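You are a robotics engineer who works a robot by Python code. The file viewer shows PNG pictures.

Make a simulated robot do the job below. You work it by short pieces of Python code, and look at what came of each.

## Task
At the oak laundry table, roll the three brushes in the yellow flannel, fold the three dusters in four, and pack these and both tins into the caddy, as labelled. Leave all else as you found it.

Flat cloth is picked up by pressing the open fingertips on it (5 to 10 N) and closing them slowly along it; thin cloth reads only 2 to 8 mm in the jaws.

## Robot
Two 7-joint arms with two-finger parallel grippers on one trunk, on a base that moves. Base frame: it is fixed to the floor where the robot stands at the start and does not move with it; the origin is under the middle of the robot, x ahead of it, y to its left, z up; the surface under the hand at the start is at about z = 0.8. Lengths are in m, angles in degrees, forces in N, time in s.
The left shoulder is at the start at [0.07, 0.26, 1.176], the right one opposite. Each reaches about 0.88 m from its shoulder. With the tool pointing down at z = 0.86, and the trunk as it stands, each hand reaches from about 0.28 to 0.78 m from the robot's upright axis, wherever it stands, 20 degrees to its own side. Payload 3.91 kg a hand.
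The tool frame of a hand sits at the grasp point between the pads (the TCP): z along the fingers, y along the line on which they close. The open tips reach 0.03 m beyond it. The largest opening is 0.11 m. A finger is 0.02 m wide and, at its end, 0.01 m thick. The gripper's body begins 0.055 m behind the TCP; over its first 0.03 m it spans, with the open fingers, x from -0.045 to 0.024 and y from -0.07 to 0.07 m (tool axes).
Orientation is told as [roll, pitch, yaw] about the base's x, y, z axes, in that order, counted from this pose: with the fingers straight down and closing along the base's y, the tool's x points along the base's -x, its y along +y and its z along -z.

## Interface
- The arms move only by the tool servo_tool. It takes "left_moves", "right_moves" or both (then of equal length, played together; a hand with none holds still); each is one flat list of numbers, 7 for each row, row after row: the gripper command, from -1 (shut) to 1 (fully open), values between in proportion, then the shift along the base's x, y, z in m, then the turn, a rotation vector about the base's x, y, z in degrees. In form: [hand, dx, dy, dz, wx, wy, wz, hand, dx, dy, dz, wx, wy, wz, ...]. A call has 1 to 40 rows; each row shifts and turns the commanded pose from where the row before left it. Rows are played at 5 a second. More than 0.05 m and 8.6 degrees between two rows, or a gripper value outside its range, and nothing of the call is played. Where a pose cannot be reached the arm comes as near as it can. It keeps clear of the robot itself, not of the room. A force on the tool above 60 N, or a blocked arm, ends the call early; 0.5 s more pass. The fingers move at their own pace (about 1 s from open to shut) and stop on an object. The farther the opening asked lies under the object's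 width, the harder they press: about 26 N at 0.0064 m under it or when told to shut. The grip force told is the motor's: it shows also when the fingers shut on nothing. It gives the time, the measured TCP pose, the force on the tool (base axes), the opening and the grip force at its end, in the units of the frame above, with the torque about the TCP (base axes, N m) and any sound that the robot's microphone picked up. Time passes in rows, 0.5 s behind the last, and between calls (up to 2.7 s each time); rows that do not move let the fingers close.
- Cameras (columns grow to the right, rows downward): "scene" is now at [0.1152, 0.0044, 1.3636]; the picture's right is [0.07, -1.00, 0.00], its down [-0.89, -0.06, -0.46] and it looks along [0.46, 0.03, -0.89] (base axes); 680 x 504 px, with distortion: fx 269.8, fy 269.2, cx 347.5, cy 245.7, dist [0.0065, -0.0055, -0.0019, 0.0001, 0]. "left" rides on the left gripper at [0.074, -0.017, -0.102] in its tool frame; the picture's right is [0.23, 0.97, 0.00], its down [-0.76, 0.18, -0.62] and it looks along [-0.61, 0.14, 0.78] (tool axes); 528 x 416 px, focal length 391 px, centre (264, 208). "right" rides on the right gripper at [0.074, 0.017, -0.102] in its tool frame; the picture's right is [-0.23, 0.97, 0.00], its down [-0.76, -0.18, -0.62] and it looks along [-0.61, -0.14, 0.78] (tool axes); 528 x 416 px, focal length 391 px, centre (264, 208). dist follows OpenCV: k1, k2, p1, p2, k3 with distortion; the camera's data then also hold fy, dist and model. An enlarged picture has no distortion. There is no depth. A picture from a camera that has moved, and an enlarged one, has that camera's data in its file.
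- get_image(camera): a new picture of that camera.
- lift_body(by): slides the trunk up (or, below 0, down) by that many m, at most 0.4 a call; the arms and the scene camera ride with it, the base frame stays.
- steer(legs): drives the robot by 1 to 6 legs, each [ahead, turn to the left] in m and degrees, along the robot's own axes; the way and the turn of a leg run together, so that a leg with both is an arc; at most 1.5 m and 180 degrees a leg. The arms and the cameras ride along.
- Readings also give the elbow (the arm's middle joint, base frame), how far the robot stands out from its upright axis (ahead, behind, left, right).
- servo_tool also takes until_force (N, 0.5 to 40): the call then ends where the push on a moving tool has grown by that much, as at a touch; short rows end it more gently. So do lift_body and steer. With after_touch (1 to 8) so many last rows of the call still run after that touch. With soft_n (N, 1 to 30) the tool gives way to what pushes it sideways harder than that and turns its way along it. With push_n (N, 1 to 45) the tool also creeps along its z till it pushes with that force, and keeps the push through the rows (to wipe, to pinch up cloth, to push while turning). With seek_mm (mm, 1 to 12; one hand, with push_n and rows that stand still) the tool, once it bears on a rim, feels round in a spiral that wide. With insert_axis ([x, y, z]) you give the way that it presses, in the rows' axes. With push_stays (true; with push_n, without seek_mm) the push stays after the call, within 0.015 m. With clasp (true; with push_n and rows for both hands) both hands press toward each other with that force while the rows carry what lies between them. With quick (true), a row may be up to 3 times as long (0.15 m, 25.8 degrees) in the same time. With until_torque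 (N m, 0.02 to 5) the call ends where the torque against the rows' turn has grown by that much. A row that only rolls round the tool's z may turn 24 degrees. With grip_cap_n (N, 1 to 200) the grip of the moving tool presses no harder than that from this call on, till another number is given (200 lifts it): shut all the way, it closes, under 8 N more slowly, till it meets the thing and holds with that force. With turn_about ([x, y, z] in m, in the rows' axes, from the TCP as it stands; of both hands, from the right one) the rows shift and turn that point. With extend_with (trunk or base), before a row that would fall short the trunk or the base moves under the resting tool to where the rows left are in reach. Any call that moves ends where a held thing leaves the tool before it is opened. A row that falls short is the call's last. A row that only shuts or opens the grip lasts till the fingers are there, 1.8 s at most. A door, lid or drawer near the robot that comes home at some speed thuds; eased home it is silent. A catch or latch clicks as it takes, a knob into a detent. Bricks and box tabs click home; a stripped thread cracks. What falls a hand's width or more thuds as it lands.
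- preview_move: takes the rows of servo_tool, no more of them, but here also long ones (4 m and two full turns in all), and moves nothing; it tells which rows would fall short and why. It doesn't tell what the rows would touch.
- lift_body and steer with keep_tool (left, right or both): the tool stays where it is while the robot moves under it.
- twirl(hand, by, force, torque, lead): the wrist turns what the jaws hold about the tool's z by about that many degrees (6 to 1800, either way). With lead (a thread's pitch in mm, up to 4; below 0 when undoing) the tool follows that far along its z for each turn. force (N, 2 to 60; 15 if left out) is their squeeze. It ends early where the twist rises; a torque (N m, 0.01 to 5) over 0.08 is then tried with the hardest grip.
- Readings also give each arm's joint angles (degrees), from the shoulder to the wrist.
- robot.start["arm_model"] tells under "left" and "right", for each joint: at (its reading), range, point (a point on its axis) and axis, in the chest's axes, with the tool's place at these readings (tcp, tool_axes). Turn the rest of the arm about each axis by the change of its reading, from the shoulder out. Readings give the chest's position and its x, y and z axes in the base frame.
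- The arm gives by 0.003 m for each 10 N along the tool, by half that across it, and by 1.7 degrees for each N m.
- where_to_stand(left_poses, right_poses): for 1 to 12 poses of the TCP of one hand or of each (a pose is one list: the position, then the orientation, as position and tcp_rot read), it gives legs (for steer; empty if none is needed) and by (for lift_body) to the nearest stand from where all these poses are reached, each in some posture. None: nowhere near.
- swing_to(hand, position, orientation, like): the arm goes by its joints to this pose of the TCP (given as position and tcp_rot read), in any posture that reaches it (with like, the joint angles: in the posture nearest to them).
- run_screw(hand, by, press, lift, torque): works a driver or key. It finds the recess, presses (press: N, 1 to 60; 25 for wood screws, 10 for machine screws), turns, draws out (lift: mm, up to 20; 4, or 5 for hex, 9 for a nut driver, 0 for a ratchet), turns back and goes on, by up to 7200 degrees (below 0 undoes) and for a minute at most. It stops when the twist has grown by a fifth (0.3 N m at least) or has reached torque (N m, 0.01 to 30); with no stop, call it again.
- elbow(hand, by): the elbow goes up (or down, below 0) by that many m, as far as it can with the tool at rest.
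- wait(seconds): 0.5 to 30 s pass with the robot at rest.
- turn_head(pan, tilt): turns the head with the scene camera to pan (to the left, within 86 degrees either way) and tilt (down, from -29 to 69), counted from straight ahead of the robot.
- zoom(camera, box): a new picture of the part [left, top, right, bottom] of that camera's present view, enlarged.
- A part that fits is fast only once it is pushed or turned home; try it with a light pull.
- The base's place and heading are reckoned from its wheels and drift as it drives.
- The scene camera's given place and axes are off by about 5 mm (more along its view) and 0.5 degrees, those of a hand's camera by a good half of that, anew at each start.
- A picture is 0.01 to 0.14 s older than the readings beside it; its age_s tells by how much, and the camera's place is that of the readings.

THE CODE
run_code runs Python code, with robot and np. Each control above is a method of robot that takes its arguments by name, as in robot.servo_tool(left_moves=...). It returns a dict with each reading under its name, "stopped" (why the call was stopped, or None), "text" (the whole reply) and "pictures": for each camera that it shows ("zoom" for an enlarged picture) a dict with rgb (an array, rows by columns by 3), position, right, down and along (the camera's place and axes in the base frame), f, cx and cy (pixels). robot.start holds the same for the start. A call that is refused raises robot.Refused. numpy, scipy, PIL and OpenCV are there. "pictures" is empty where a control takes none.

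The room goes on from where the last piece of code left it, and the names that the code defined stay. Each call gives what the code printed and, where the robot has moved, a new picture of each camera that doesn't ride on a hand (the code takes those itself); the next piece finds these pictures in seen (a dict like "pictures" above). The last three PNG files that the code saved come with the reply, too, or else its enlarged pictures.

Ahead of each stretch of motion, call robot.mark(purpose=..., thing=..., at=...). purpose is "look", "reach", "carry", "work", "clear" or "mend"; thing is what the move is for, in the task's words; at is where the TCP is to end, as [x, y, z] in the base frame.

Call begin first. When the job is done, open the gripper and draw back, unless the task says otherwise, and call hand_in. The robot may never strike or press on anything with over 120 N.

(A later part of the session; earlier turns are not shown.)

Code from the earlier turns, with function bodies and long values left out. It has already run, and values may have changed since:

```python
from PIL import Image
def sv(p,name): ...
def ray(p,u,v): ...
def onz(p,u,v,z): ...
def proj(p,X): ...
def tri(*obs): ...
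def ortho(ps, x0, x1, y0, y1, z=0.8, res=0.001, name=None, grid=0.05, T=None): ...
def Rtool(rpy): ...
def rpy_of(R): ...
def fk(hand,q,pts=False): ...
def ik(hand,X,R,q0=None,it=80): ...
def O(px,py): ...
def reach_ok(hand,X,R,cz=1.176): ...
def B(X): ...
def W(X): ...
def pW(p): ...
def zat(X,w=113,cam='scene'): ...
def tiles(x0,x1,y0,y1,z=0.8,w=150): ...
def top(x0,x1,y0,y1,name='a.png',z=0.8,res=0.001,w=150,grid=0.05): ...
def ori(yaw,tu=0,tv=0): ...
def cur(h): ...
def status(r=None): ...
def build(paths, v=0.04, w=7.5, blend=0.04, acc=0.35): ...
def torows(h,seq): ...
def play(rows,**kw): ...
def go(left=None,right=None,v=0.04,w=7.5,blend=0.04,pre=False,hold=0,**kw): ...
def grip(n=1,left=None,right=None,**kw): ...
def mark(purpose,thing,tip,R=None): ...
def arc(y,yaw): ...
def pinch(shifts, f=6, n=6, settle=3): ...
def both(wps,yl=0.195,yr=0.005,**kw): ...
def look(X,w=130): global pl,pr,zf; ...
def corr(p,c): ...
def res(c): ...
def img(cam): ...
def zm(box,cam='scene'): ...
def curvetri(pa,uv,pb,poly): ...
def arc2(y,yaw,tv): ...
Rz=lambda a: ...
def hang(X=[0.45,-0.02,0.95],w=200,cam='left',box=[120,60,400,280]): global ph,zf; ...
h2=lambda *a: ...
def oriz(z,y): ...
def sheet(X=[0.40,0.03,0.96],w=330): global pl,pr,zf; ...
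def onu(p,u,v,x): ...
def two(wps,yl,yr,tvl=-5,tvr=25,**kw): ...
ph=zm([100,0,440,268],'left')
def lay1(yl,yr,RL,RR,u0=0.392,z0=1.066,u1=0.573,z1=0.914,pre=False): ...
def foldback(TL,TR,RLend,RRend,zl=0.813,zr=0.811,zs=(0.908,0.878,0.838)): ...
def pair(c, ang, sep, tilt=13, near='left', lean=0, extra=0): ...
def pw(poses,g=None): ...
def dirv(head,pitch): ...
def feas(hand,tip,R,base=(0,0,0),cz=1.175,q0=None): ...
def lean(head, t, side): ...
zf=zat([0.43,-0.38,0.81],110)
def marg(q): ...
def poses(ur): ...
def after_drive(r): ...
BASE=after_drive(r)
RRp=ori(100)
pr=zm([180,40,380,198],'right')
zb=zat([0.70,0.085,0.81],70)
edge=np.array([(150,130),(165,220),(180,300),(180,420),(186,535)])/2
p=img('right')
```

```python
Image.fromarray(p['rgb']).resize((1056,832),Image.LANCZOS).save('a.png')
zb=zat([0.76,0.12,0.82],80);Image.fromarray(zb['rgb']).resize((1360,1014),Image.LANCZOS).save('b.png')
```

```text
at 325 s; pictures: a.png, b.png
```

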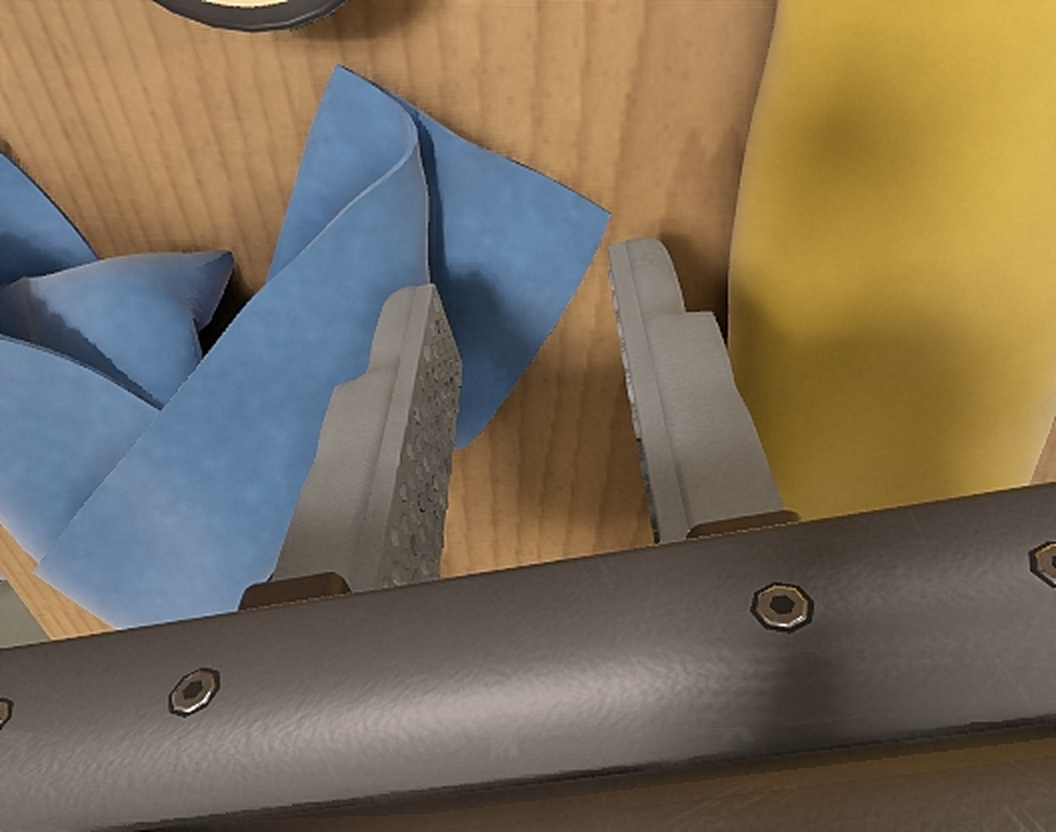

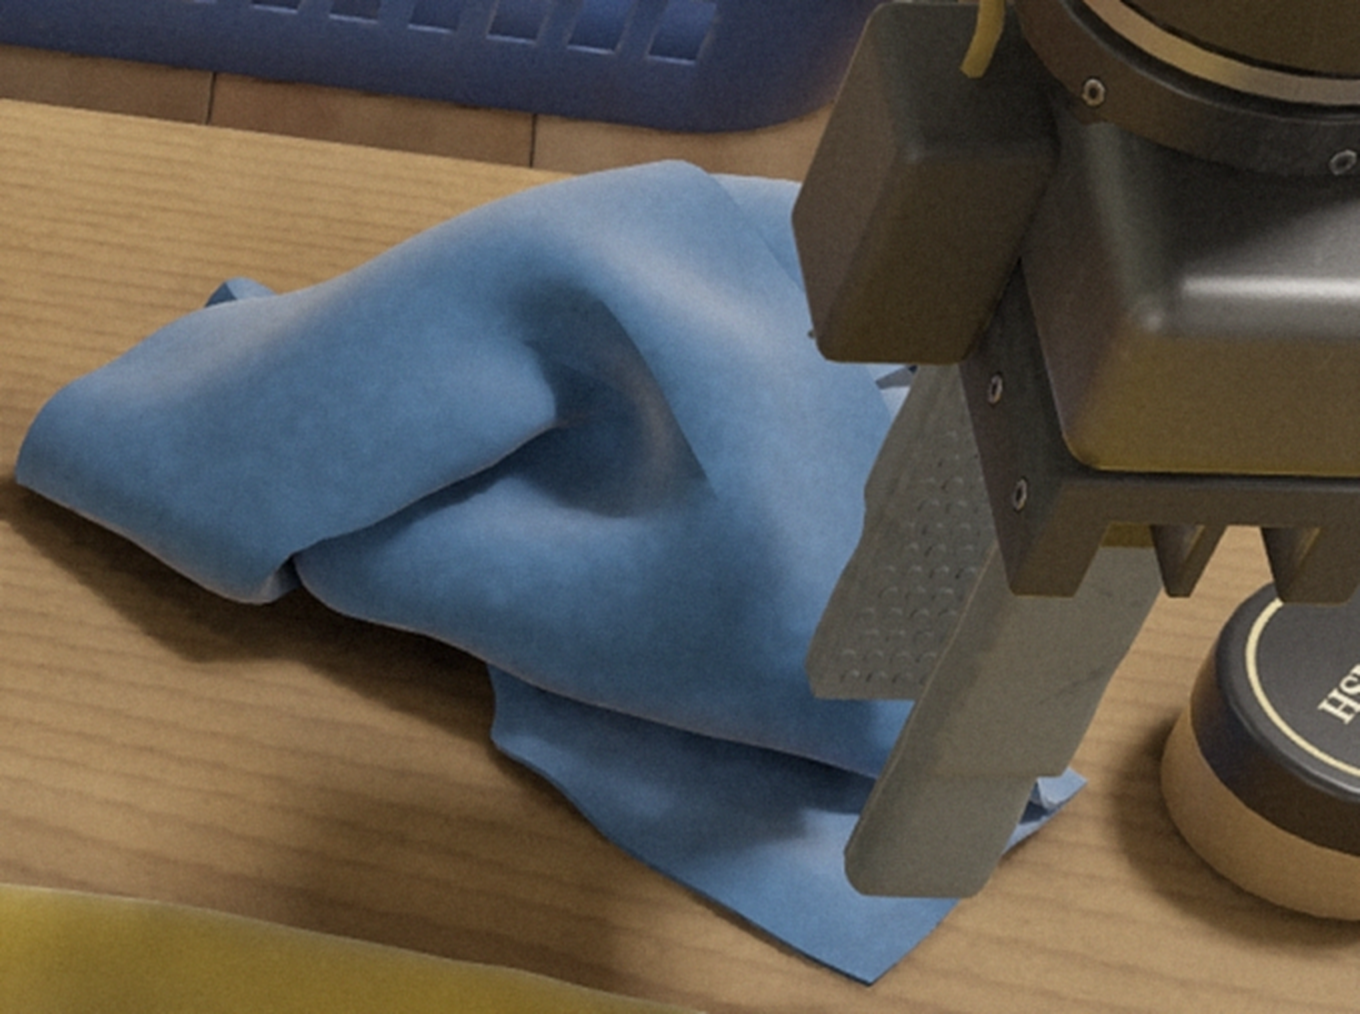

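```python
edge=np.array([(405,160),(340,215),(268,282),(200,362),(160,410),(100,480),(37,570)])/2
for uv in[(885,400),(850,345),(790,270),(720,185)]:print(curvetri(zb,np.array(uv)/2,p,edge))
print('E',tri((zb,1085/2,780/2),(p,338/2,66/2)))
print('junction',tri((zb,876/2,382/2),(p,162/2,408/2)))
print('neighbour tip',[onz(p,232/2,252/2,z).round(3) for z in(0.805,0.815)])
```

```text
(array([0.7664, 0.0937, 0.84  ]), np.float64(0.0002))
(array([0.7742, 0.1005, 0.843 ]), np.float64(0.0001))
(array([0.7863, 0.1115, 0.8458]), np.float64(0.0002))
(array([0.799 , 0.1248, 0.8502]), np.float64(0.0002))
E (array([0.7331, 0.0468, 0.8006]), [0.0008, 0.0008])
junction (array([0.7689, 0.0959, 0.8418]), [0.0007, 0.0007])
neighbour tip [array([0.763, 0.083, 0.805]), array([0.759, 0.078, 0.815])]
at 325 s; pictures: none, as the robot has not moved
```

```python
RRp=ori(57,4,0)
P=[([0.705,0.085,0.848],ori(85),0.04),([0.7365,0.084,0.848],RRp,0.042),([0.737,0.084,0.807],RRp,0.042,0.015)]
go(right=P,blend=0.02,pre=True)
mark('reach','blue duster',P[-1][0],RRp)
r=go(right=P,blend=0.02,hold=1)
status()
pr=img('right');Image.fromarray(pr['rgb']).resize((1056,832),Image.LANCZOS).save('a.png')
zb=zat([0.74,0.09,0.82],70);Image.fromarray(zb['rgb']).resize((1360,1014),Image.LANCZOS).save('b.png')
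```

```text
10 rows: every row is in reach
t 327.7 stopped None chest z 1.1763
left tip [0.4217 0.4927 0.9395] rpy [  1.7 -19.7 -62.1] F [-0.6  0.4 -1.3] gap 0.0348 grip 0.1 q [111.8, 42.7, -112.5, 127.1, -55.7, 2.3, 103.5]
right tip [0.7369 0.0841 0.8076] rpy [-3.4 -2.3 57.2] F [ 0.5 -0.1  0.7] gap 0.0399 grip 0.1 q [87.3, 4.1, -125.7, 22.9, -67.5, 29.1, 68.7]
  > right joints allow a turn about the tool's z of: [110.0, -260.0]
at 328 s; pictures: scene, a.png, b.png
```

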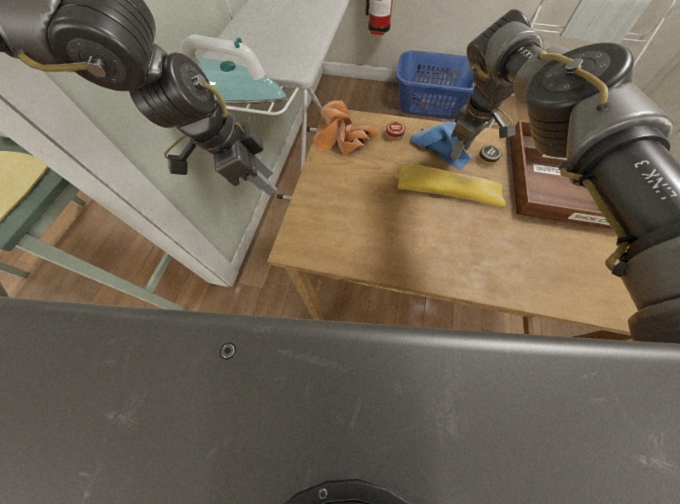

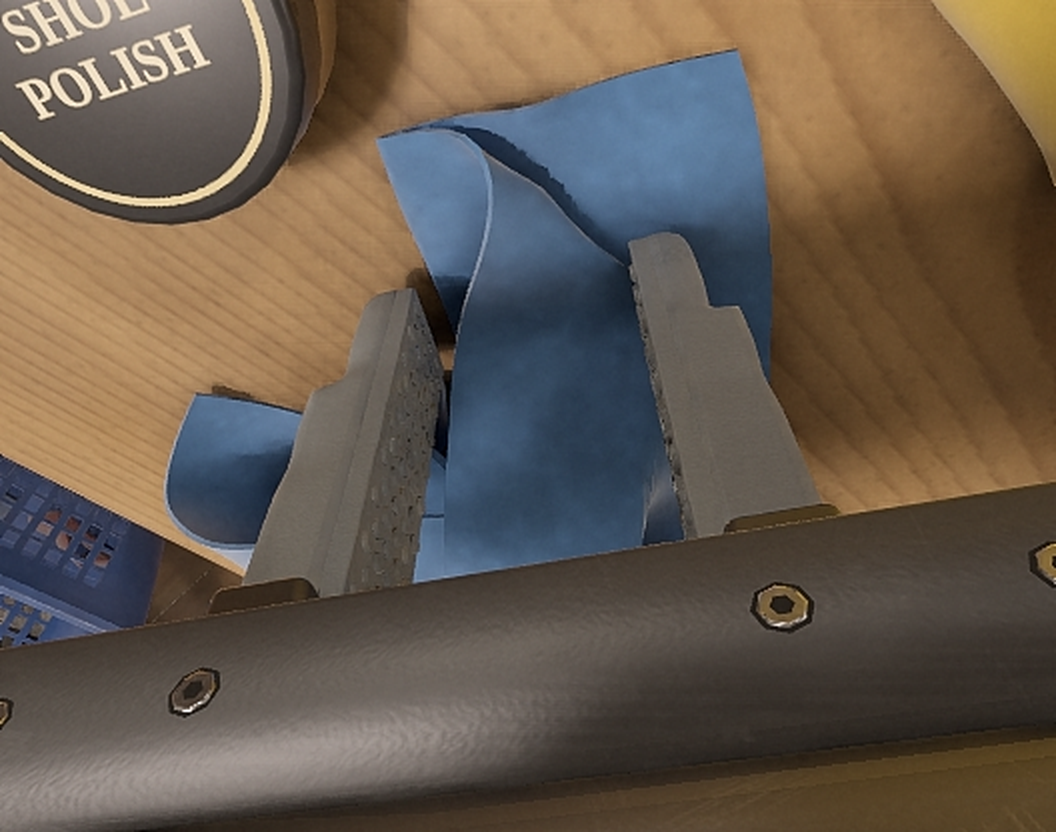

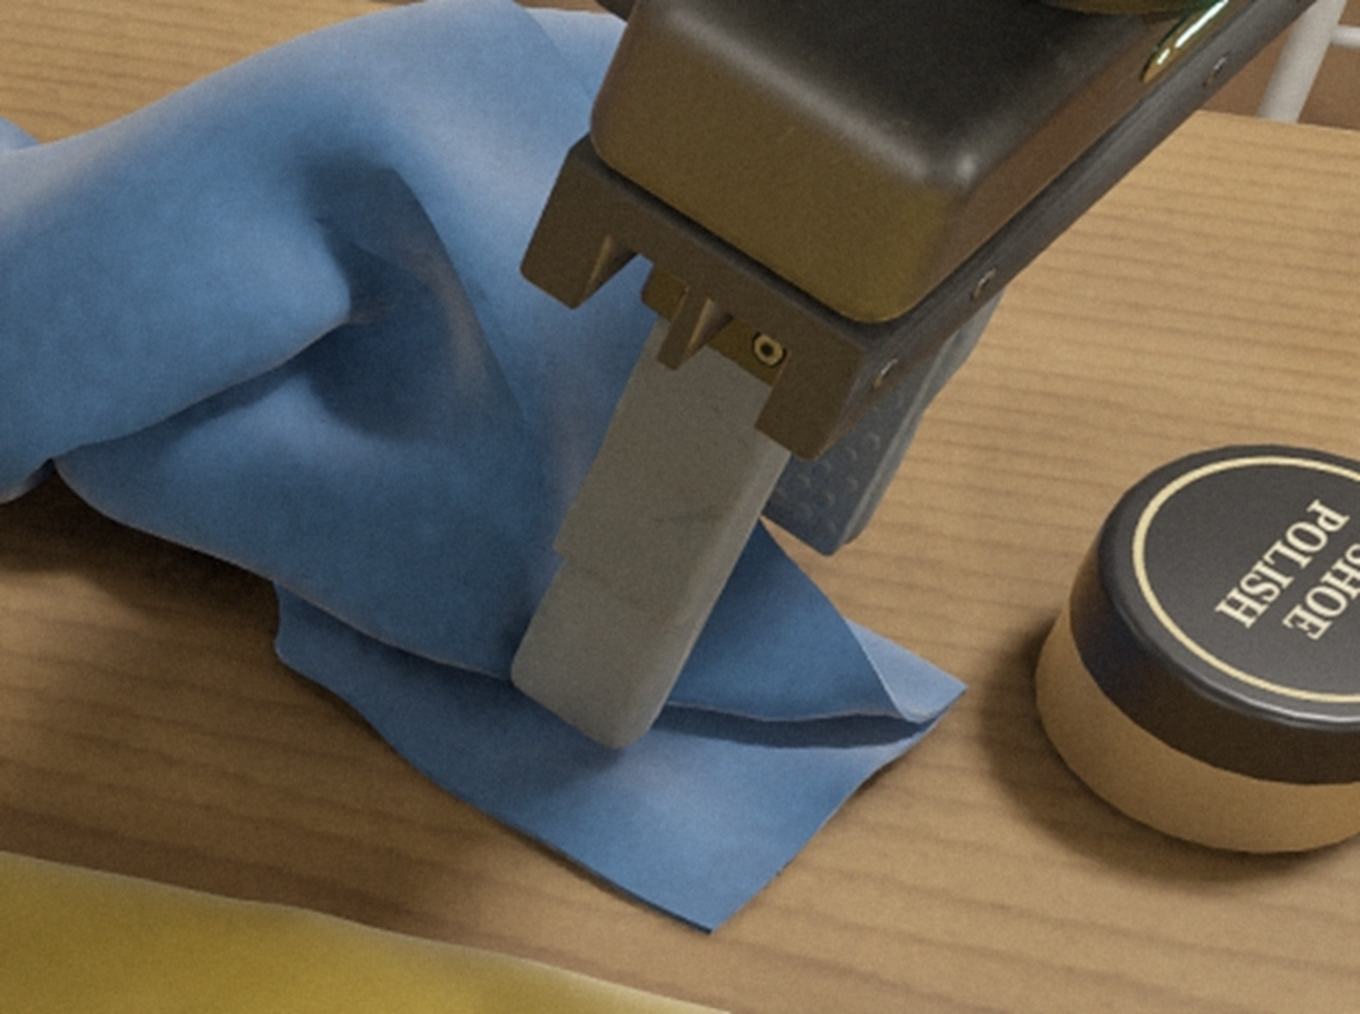

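```python
r=go(right=[([0.737,0.084,0.812],RRp,0.0,0.001)],hold=2)
status()
pr=img('right');Image.fromarray(pr['rgb']).resize((1056,832),Image.LANCZOS).save('a.png')
```

```text
t 330.3 stopped None chest z 1.1763
left tip [0.4217 0.4927 0.9395] rpy [  1.7 -19.7 -62.1] F [-0.6  0.4 -1.3] gap 0.0348 grip 0.1 q [111.8, 42.7, -112.5, 127.1, -55.7, 2.3, 103.5]
right tip [0.7367 0.0843 0.8116] rpy [-3.4 -2.2 56.7] F [-0.2 -0.2  0.6] gap 0.0025 grip 26.1 q [87.6, 4.0, -125.5, 22.8, -68.2, 29.1, 68.9]
  > right joints allow a turn about the tool's z of: [110.0, -260.0]
at 330 s; pictures: scene, a.png
```

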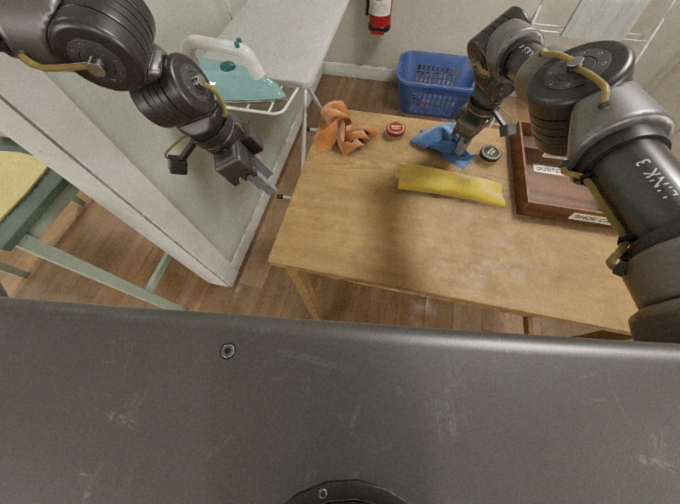

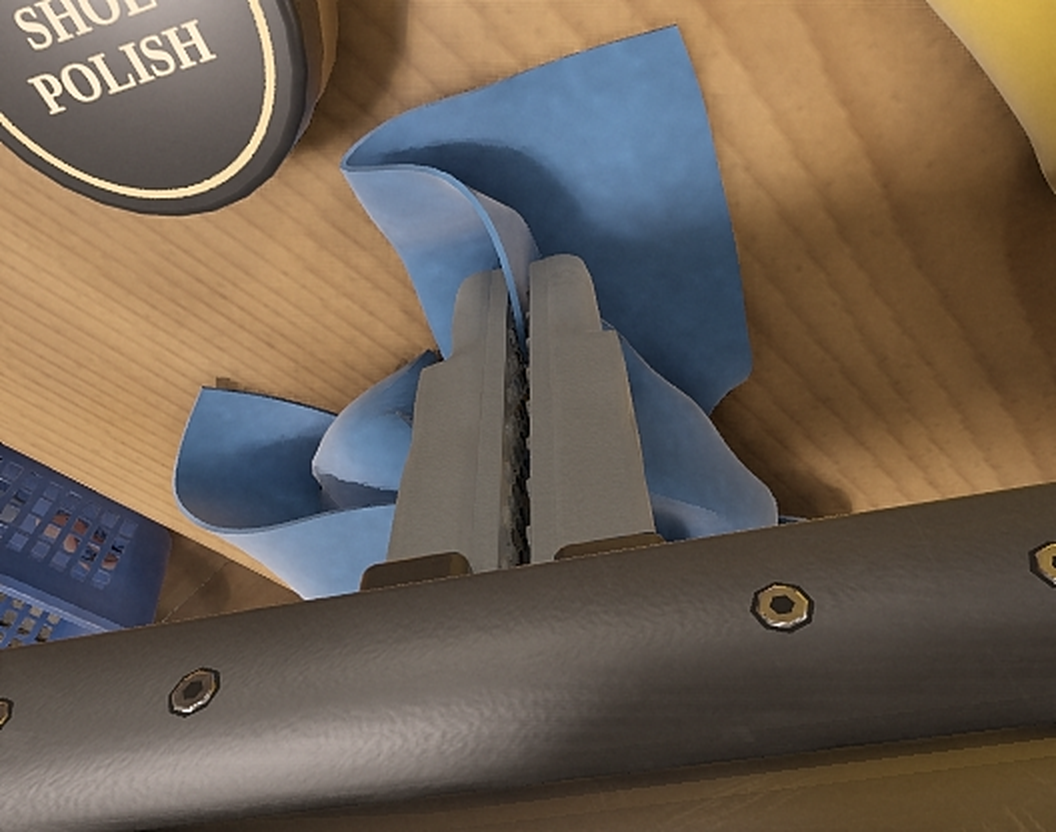

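```python
def RF(x,y,z):return np.array([BASE[0],BASE[1],0])+Rz(BASE[2])@np.array([x,y,z])
def RO(*a):return Rz(BASE[2])@ori(*a)
Xl,Rl=cur('left')
Rr=[([0.735,0.105,0.93],ori(65,8,0),0),([0.68,0.13,1.11],ori(85,10,0),0),(RF(0.46,-0.02,1.14),RO(90),0)]
L=[(Xl,Rl,0.035),(RF(0.455,0.185,0.96),RO(-86,0,-35),0.04),(RF(0.45,0.18,0.975),RO(-90,0,-55),0.05)]
go(left=L,right=Rr,v=0.035,pre=True)
mark('carry','blue duster',Rr[-1][0],Rr[-1][1])
r=go(left=L,right=Rr,v=0.035,hold=2)
status()
```

```text
18 rows: every row is in reach
t 334.7 stopped None chest z 1.1756
left tip [0.4095 0.4834 0.9751] rpy [ -0.1 -55.  -80.7] F [-1.2  1.3 -3.5] gap 0.0498 grip 0.0 q [98.6, 63.0, -107.9, 120.2, -29.8, 25.7, 68.0]
right tip [0.4495 0.2863 1.1407] rpy [-0.1  0.  99. ] F [ 0.  -0.4  0.1] gap 0.0025 grip 26.0 q [137.3, 2.1, -108.2, 94.0, -70.0, 45.8, 92.4]
  > left joints allow a turn about the tool's z of: [240.0, -100.0]
  > right joints allow a turn about the tool's z of: [80.0, -290.0]
at 335 s; pictures: scene
```

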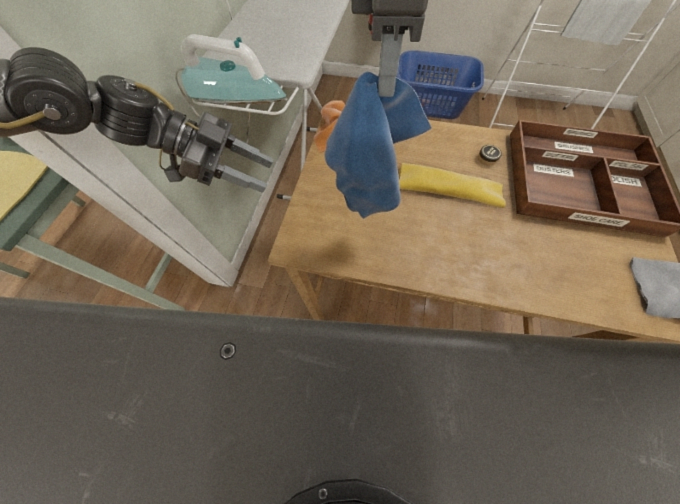

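```python
hang(RF(0.45,-0.02,1.01),210,'left',[60,20,460,335])
pr=img('right');Image.fromarray(pr['rgb']).resize((1056,832),Image.LANCZOS).save('c.png')
```

```text
at 338 s; pictures: a.png, b.png, c.png
```

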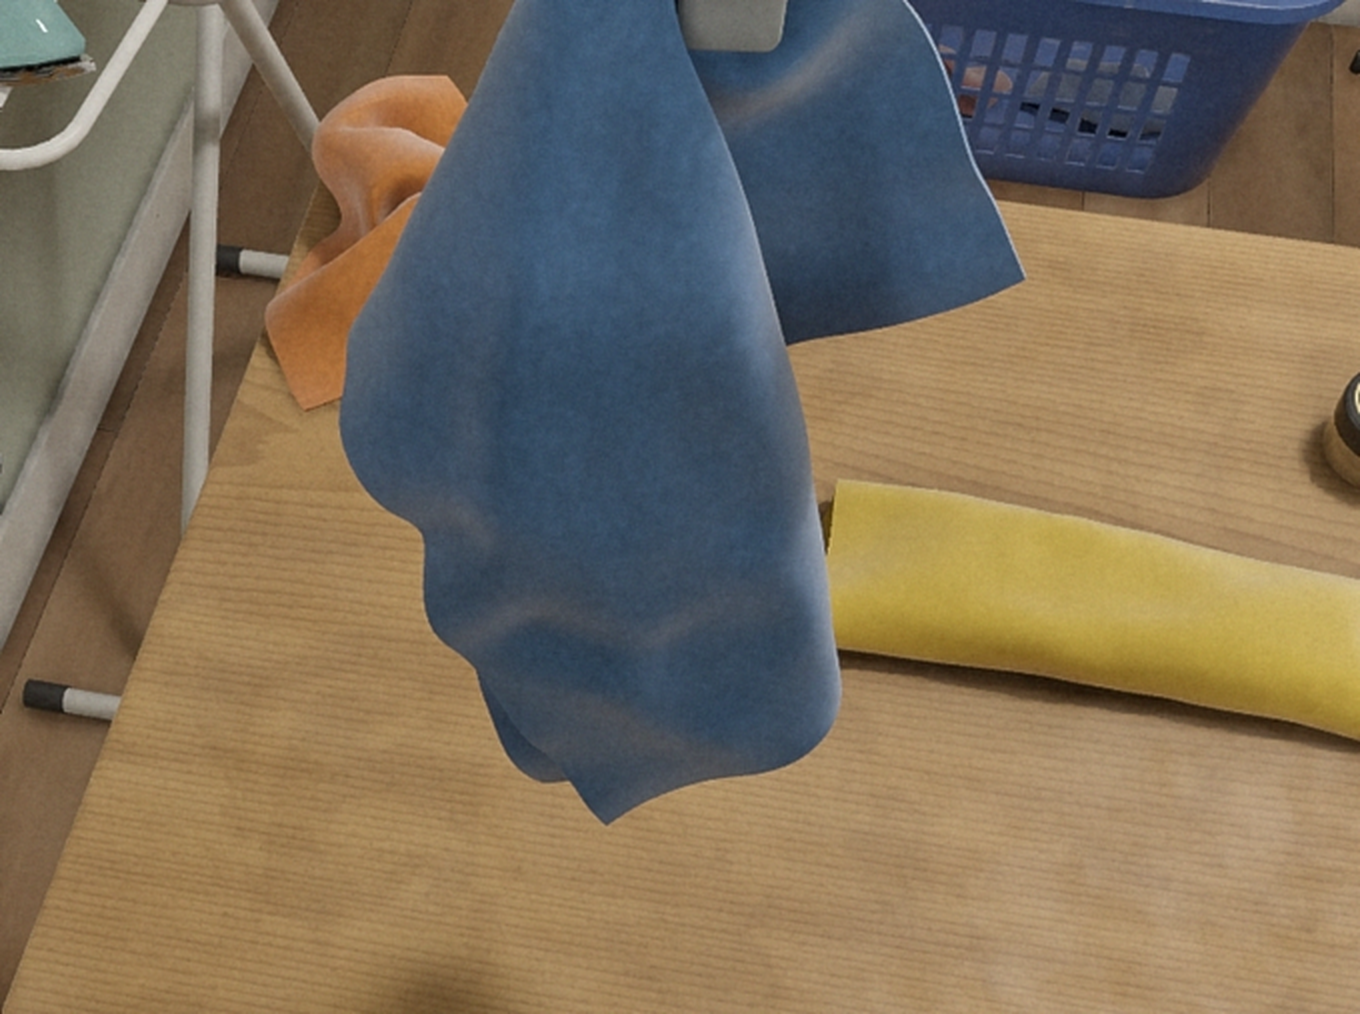

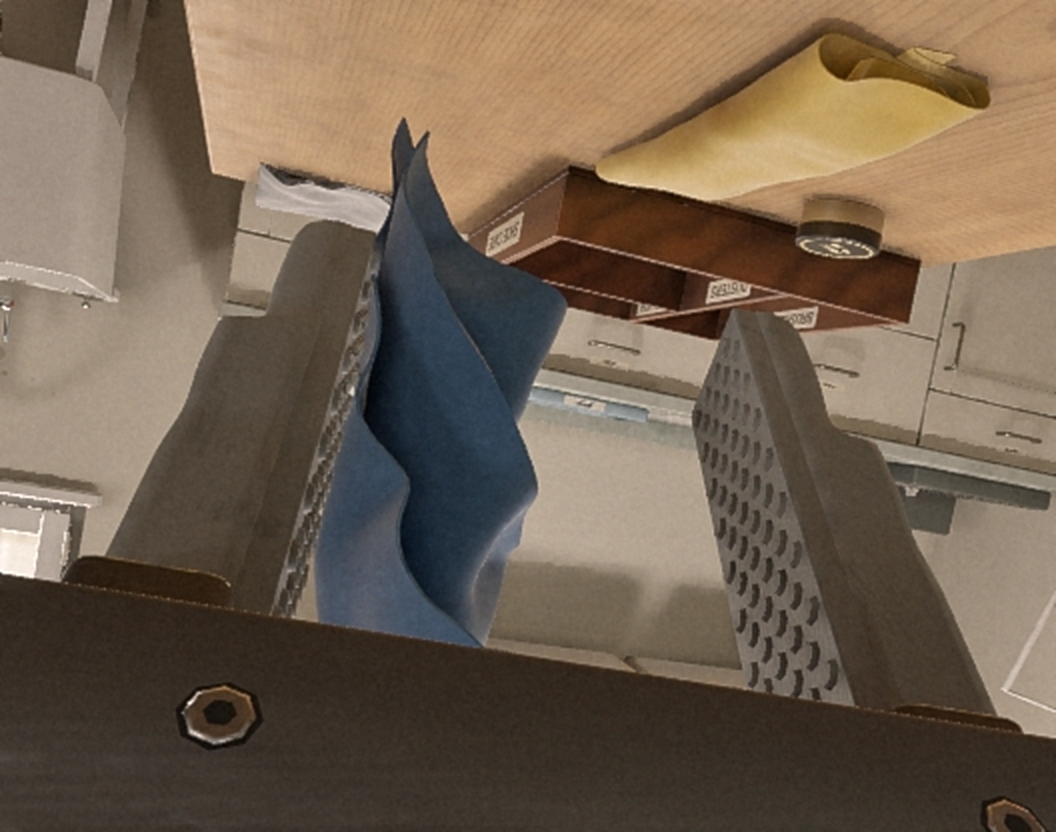

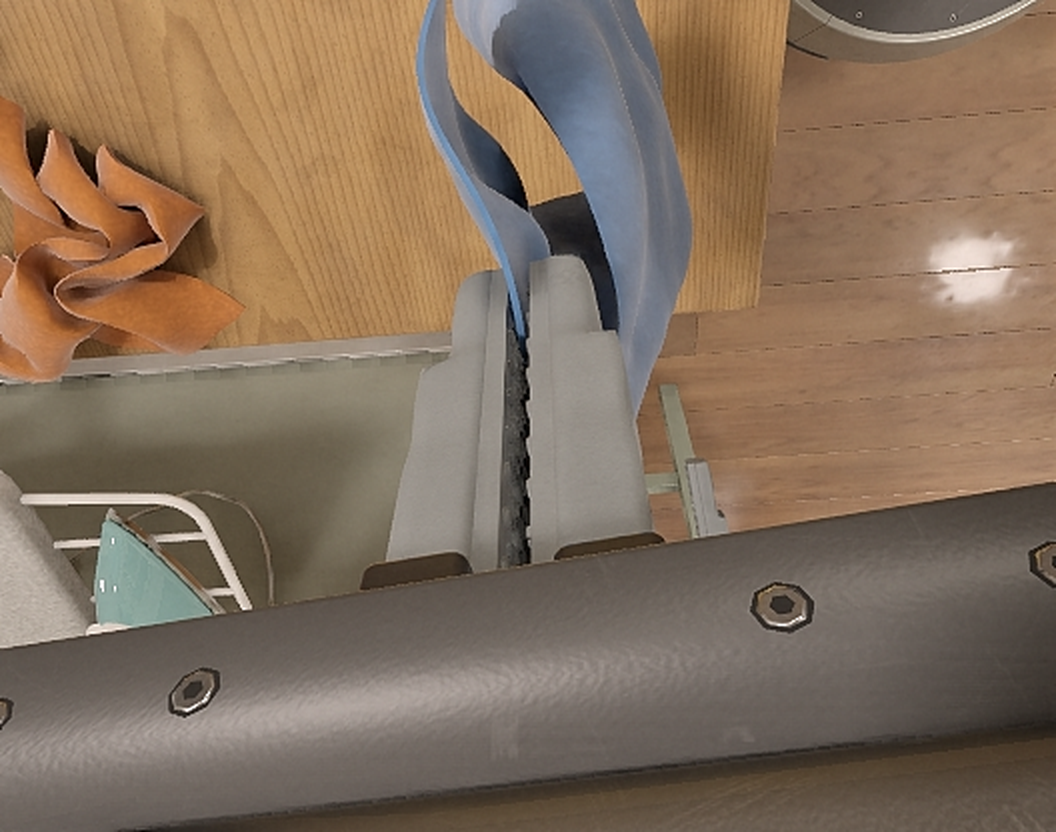

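```python
Rr=[(RF(0.46,-0.03,1.135),RO(180),0),(RF(0.46,-0.04,1.13),RO(270),0)]
L=[(RF(0.45,0.175,1.02),RO(-90,0,-62),0.045),(RF(0.45,0.15,1.06),RO(-90,0,-68),0.04)]
go(left=L,right=Rr,w=8.2,pre=True)
mark('work','blue duster',Rr[-1][0],Rr[-1][1])
r=go(left=L,right=Rr,w=8.2,hold=2)
status()
```

```text
23 rows: every row is in reach
t 343.3 stopped None chest z 1.1769
left tip [0.4131 0.4527 1.0601] rpy [  0.1 -68.  -81.3] F [-0.8  1.7 -4.2] gap 0.0409 grip 0.1 q [98.9, 64.4, -102.8, 121.9, -19.3, 30.7, 77.1]
right tip [0.4532 0.2669 1.1293] rpy [  0.2   0.2 -81.2] F [ 0.1 -0.3  0.1] gap 0.0023 grip 25.8 q [146.6, 1.4, -125.7, 101.2, -44.6, 49.2, -77.8]
  > left joints allow a turn about the tool's z of: [250.0, -90.0]
  > right joints allow a turn about the tool's z of: [260.0, -100.0]
at 344 s; pictures: scene
```

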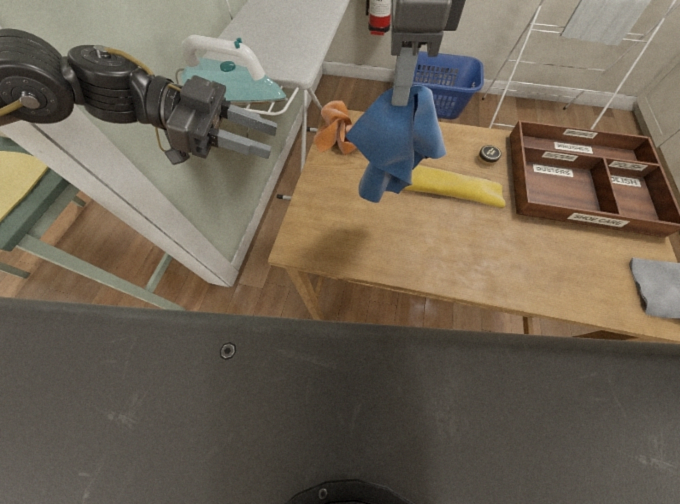

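```python
hang(RF(0.45,0.03,1.07),120,'left',[160,50,380,223])
```

```text
at 344 s; pictures: a.png, b.png
```

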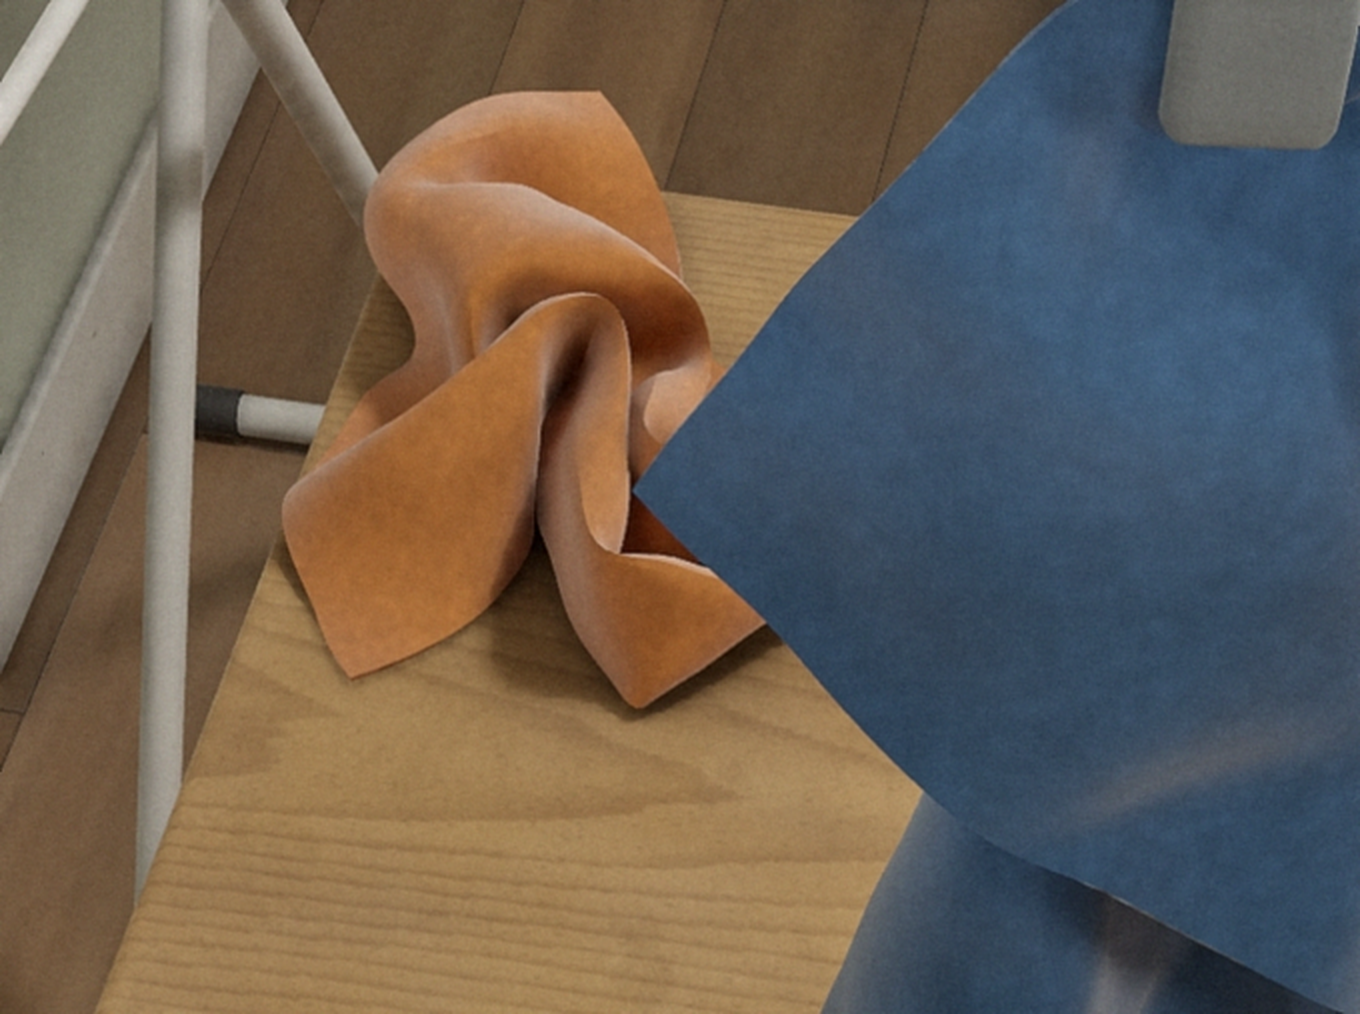

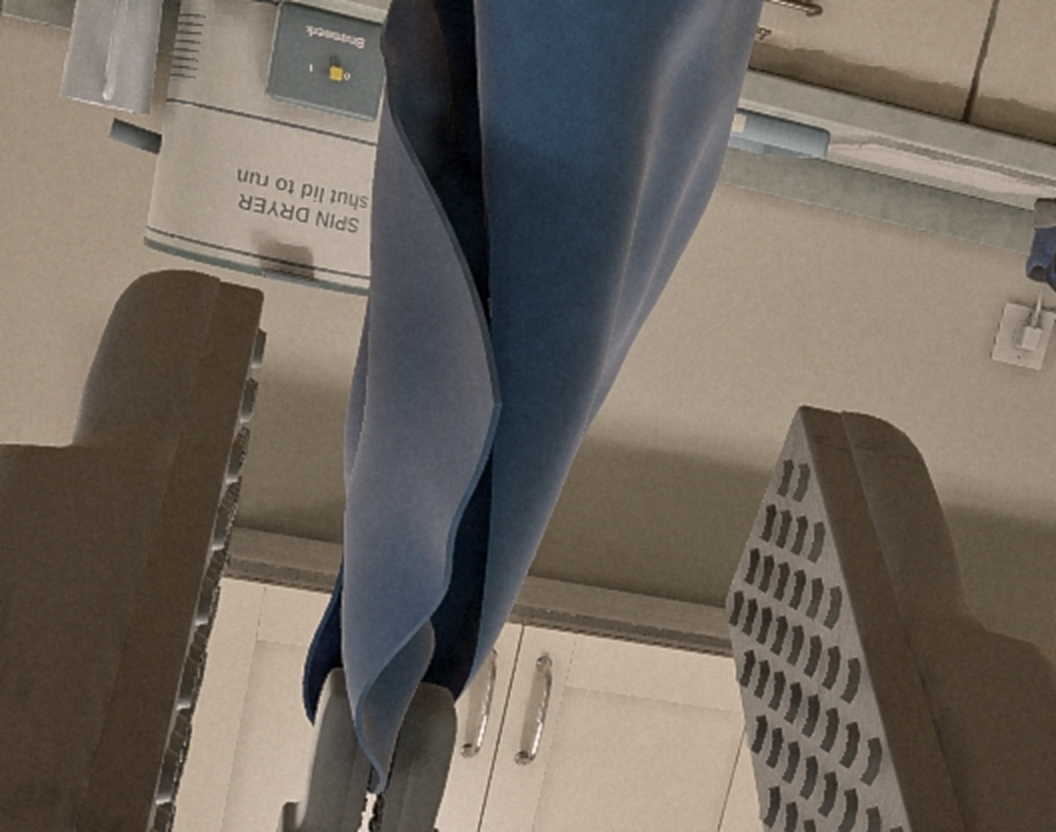

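```python
C,e=tri((zf,633/2,490/2),(ph,498/2,405/2));print(C,e)
low=np.array([(498,405),(485,320),(460,245),(425,180),(392,115)])/2
for uv in[(700,562),(780,640),(870,740),(960,820)]:print('low',curvetri(zf,np.array(uv)/2,ph,low))
up=np.array([(498,405),(478,470),(452,530),(446,590),(425,620),(370,685)])/2
for uv in[(700,400),(770,315),(860,215),(950,120)]:print('up',curvetri(zf,np.array(uv)/2,ph,up))
```

```text
[0.4417 0.3429 1.0648] [0.0008, 0.0008]
low (array([0.4402, 0.3329, 1.0546]), np.float64(0.0002))
low (array([0.4372, 0.3205, 1.0454]), np.float64(0.0001))
low (array([0.4313, 0.3057, 1.0351]), np.float64(0.0))
low (array([0.4282, 0.2912, 1.0281]), np.float64(0.0036))
up (array([0.4431, 0.3336, 1.0791]), np.float64(0.0))
up (array([0.4448, 0.3246, 1.0925]), np.float64(0.0001))
up (array([0.4417, 0.3129, 1.111 ]), np.float64(0.0))
up (array([0.4432, 0.3021, 1.1209]), np.float64(0.0057))
at 344 s; pictures: none, as the robot has not moved
```

```python
d=dirv(-92,2);RL=oriz(d,[1,-0.03,-0.1])
Tg=np.array([0.4412,0.3215,1.0668])
go(left=[(Tg-0.05*d,RL,0.028),(Tg,RL,0.024,0.015)],pre=True)
mark('reach','blue duster',Tg,RL)
r=go(left=[(Tg-0.05*d,RL,0.028),(Tg,RL,0.024,0.015)],hold=1)
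status()
look(Tg,100)
```

```text
8 rows: every row is in reach
t 346.3 stopped None chest z 1.1766
left tip [0.442  0.3216 1.0666] rpy [-68.5 -84.  -23.5] F [ 0.   2.  -4.3] gap 0.0253 grip 0.1 q [82.4, 44.4, -97.9, 111.5, 1.1, 33.4, 82.2]
right tip [0.4538 0.2667 1.1293] rpy [  0.2   0.2 -81.3] F [ 0.3 -0.6  0.2] gap 0.0023 grip 25.8 q [146.6, 1.3, -125.7, 101.1, -44.6, 49.2, -77.8]
  > left joints allow a turn about the tool's z of: [260.0, -90.0]
at 346 s; pictures: scene, a.png, b.png
```

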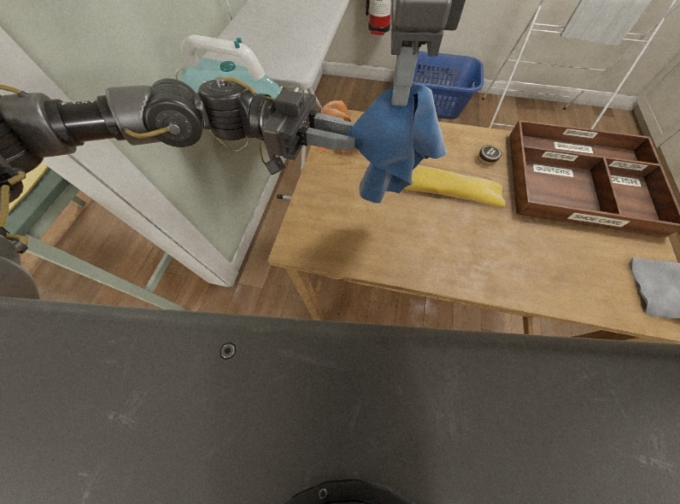

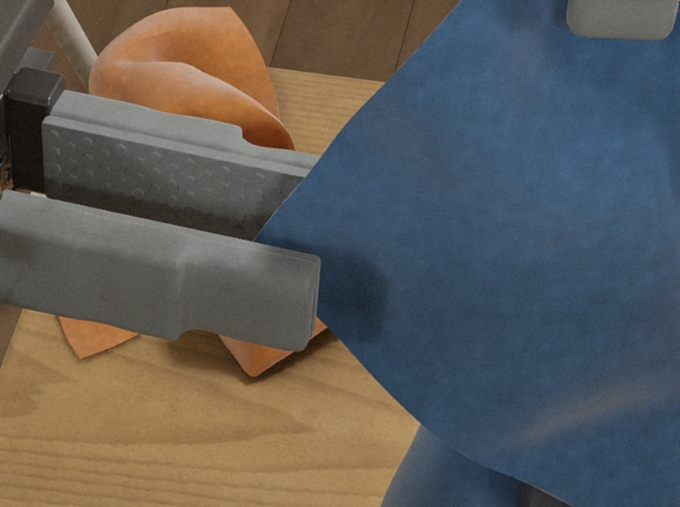

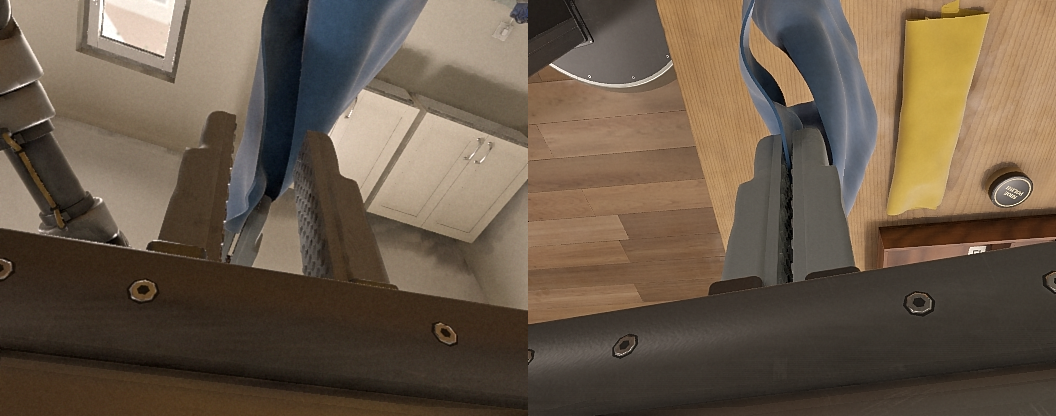

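```python
r=grip(2,left=0)
print(r['left_finger_gap'],r['left_grasp_force'])
if 0.001<r['left_finger_gap']<0.004:
    L=[([0.443,0.326,1.10],RO(-94,0,-78),0),([0.444,0.335,1.135],RO(-92,0,-55),0),(RF(0.455,0.03,1.18),RO(-90,0,-25),0),(RF(0.45,0.02,1.21),RO(-90,0,0),0)]
    Rr=[(RF(0.46,-0.05,1.135),RO(250),0.035),(RF(0.455,-0.12,1.14),RO(215,0,8),0.045),(RF(0.45,-0.17,1.08),RO(170,0,20),0.045),(RF(0.45,-0.19,0.97),RO(90,0,55),0.045)]
    go(left=L,right=Rr,w=8.2,pre=True)
    mark('work','blue duster',L[-1][0],L[-1][1])
    r=go(left=L,right=Rr,w=8.2,hold=2)
status()
```

```text
0.0019 26.0
25 rows: every row is in reach
t 353.0 stopped None chest z 1.1764
left tip [0.4348 0.3246 1.2095] rpy [ -0.   -0.2 -81.2] F [ 0.3  0.2 -0.3] gap 0.0019 grip 26.0 q [148.0, -0.8, -115.3, 87.8, -66.5, 59.0, 87.8]
right tip [0.466  0.1176 0.97  ] rpy [ -0.1 -55.   98.6] F [0.  0.2 0.7] gap 0.0446 grip 0.1 q [104.2, 63.0, -117.2, 119.7, -25.2, 26.8, 67.0]
  > left joints allow a turn about the tool's z of: [290.0, -90.0]
  > right joints allow a turn about the tool's z of: [100.0, -240.0]
at 353 s; pictures: scene
```

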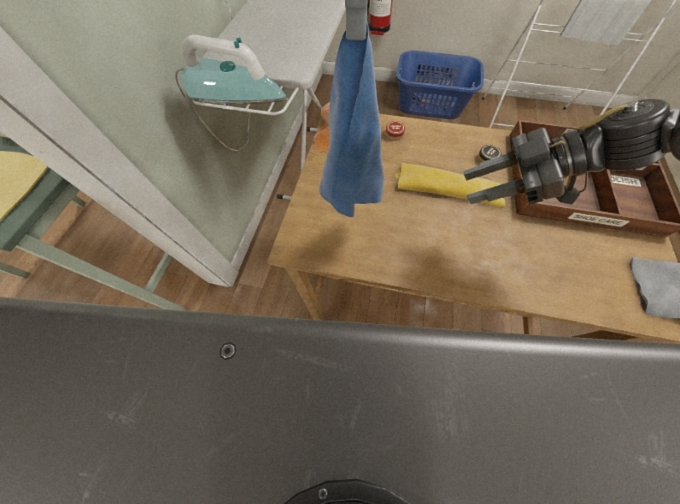

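```python
hang(RF(0.45,0.02,1.01),170,'right',[100,60,420,312])
pl=img('left');Image.fromarray(pl['rgb']).resize((1056,832),Image.LANCZOS).save('c.png')
```

```text
at 357 s; pictures: a.png, b.png, c.png
```

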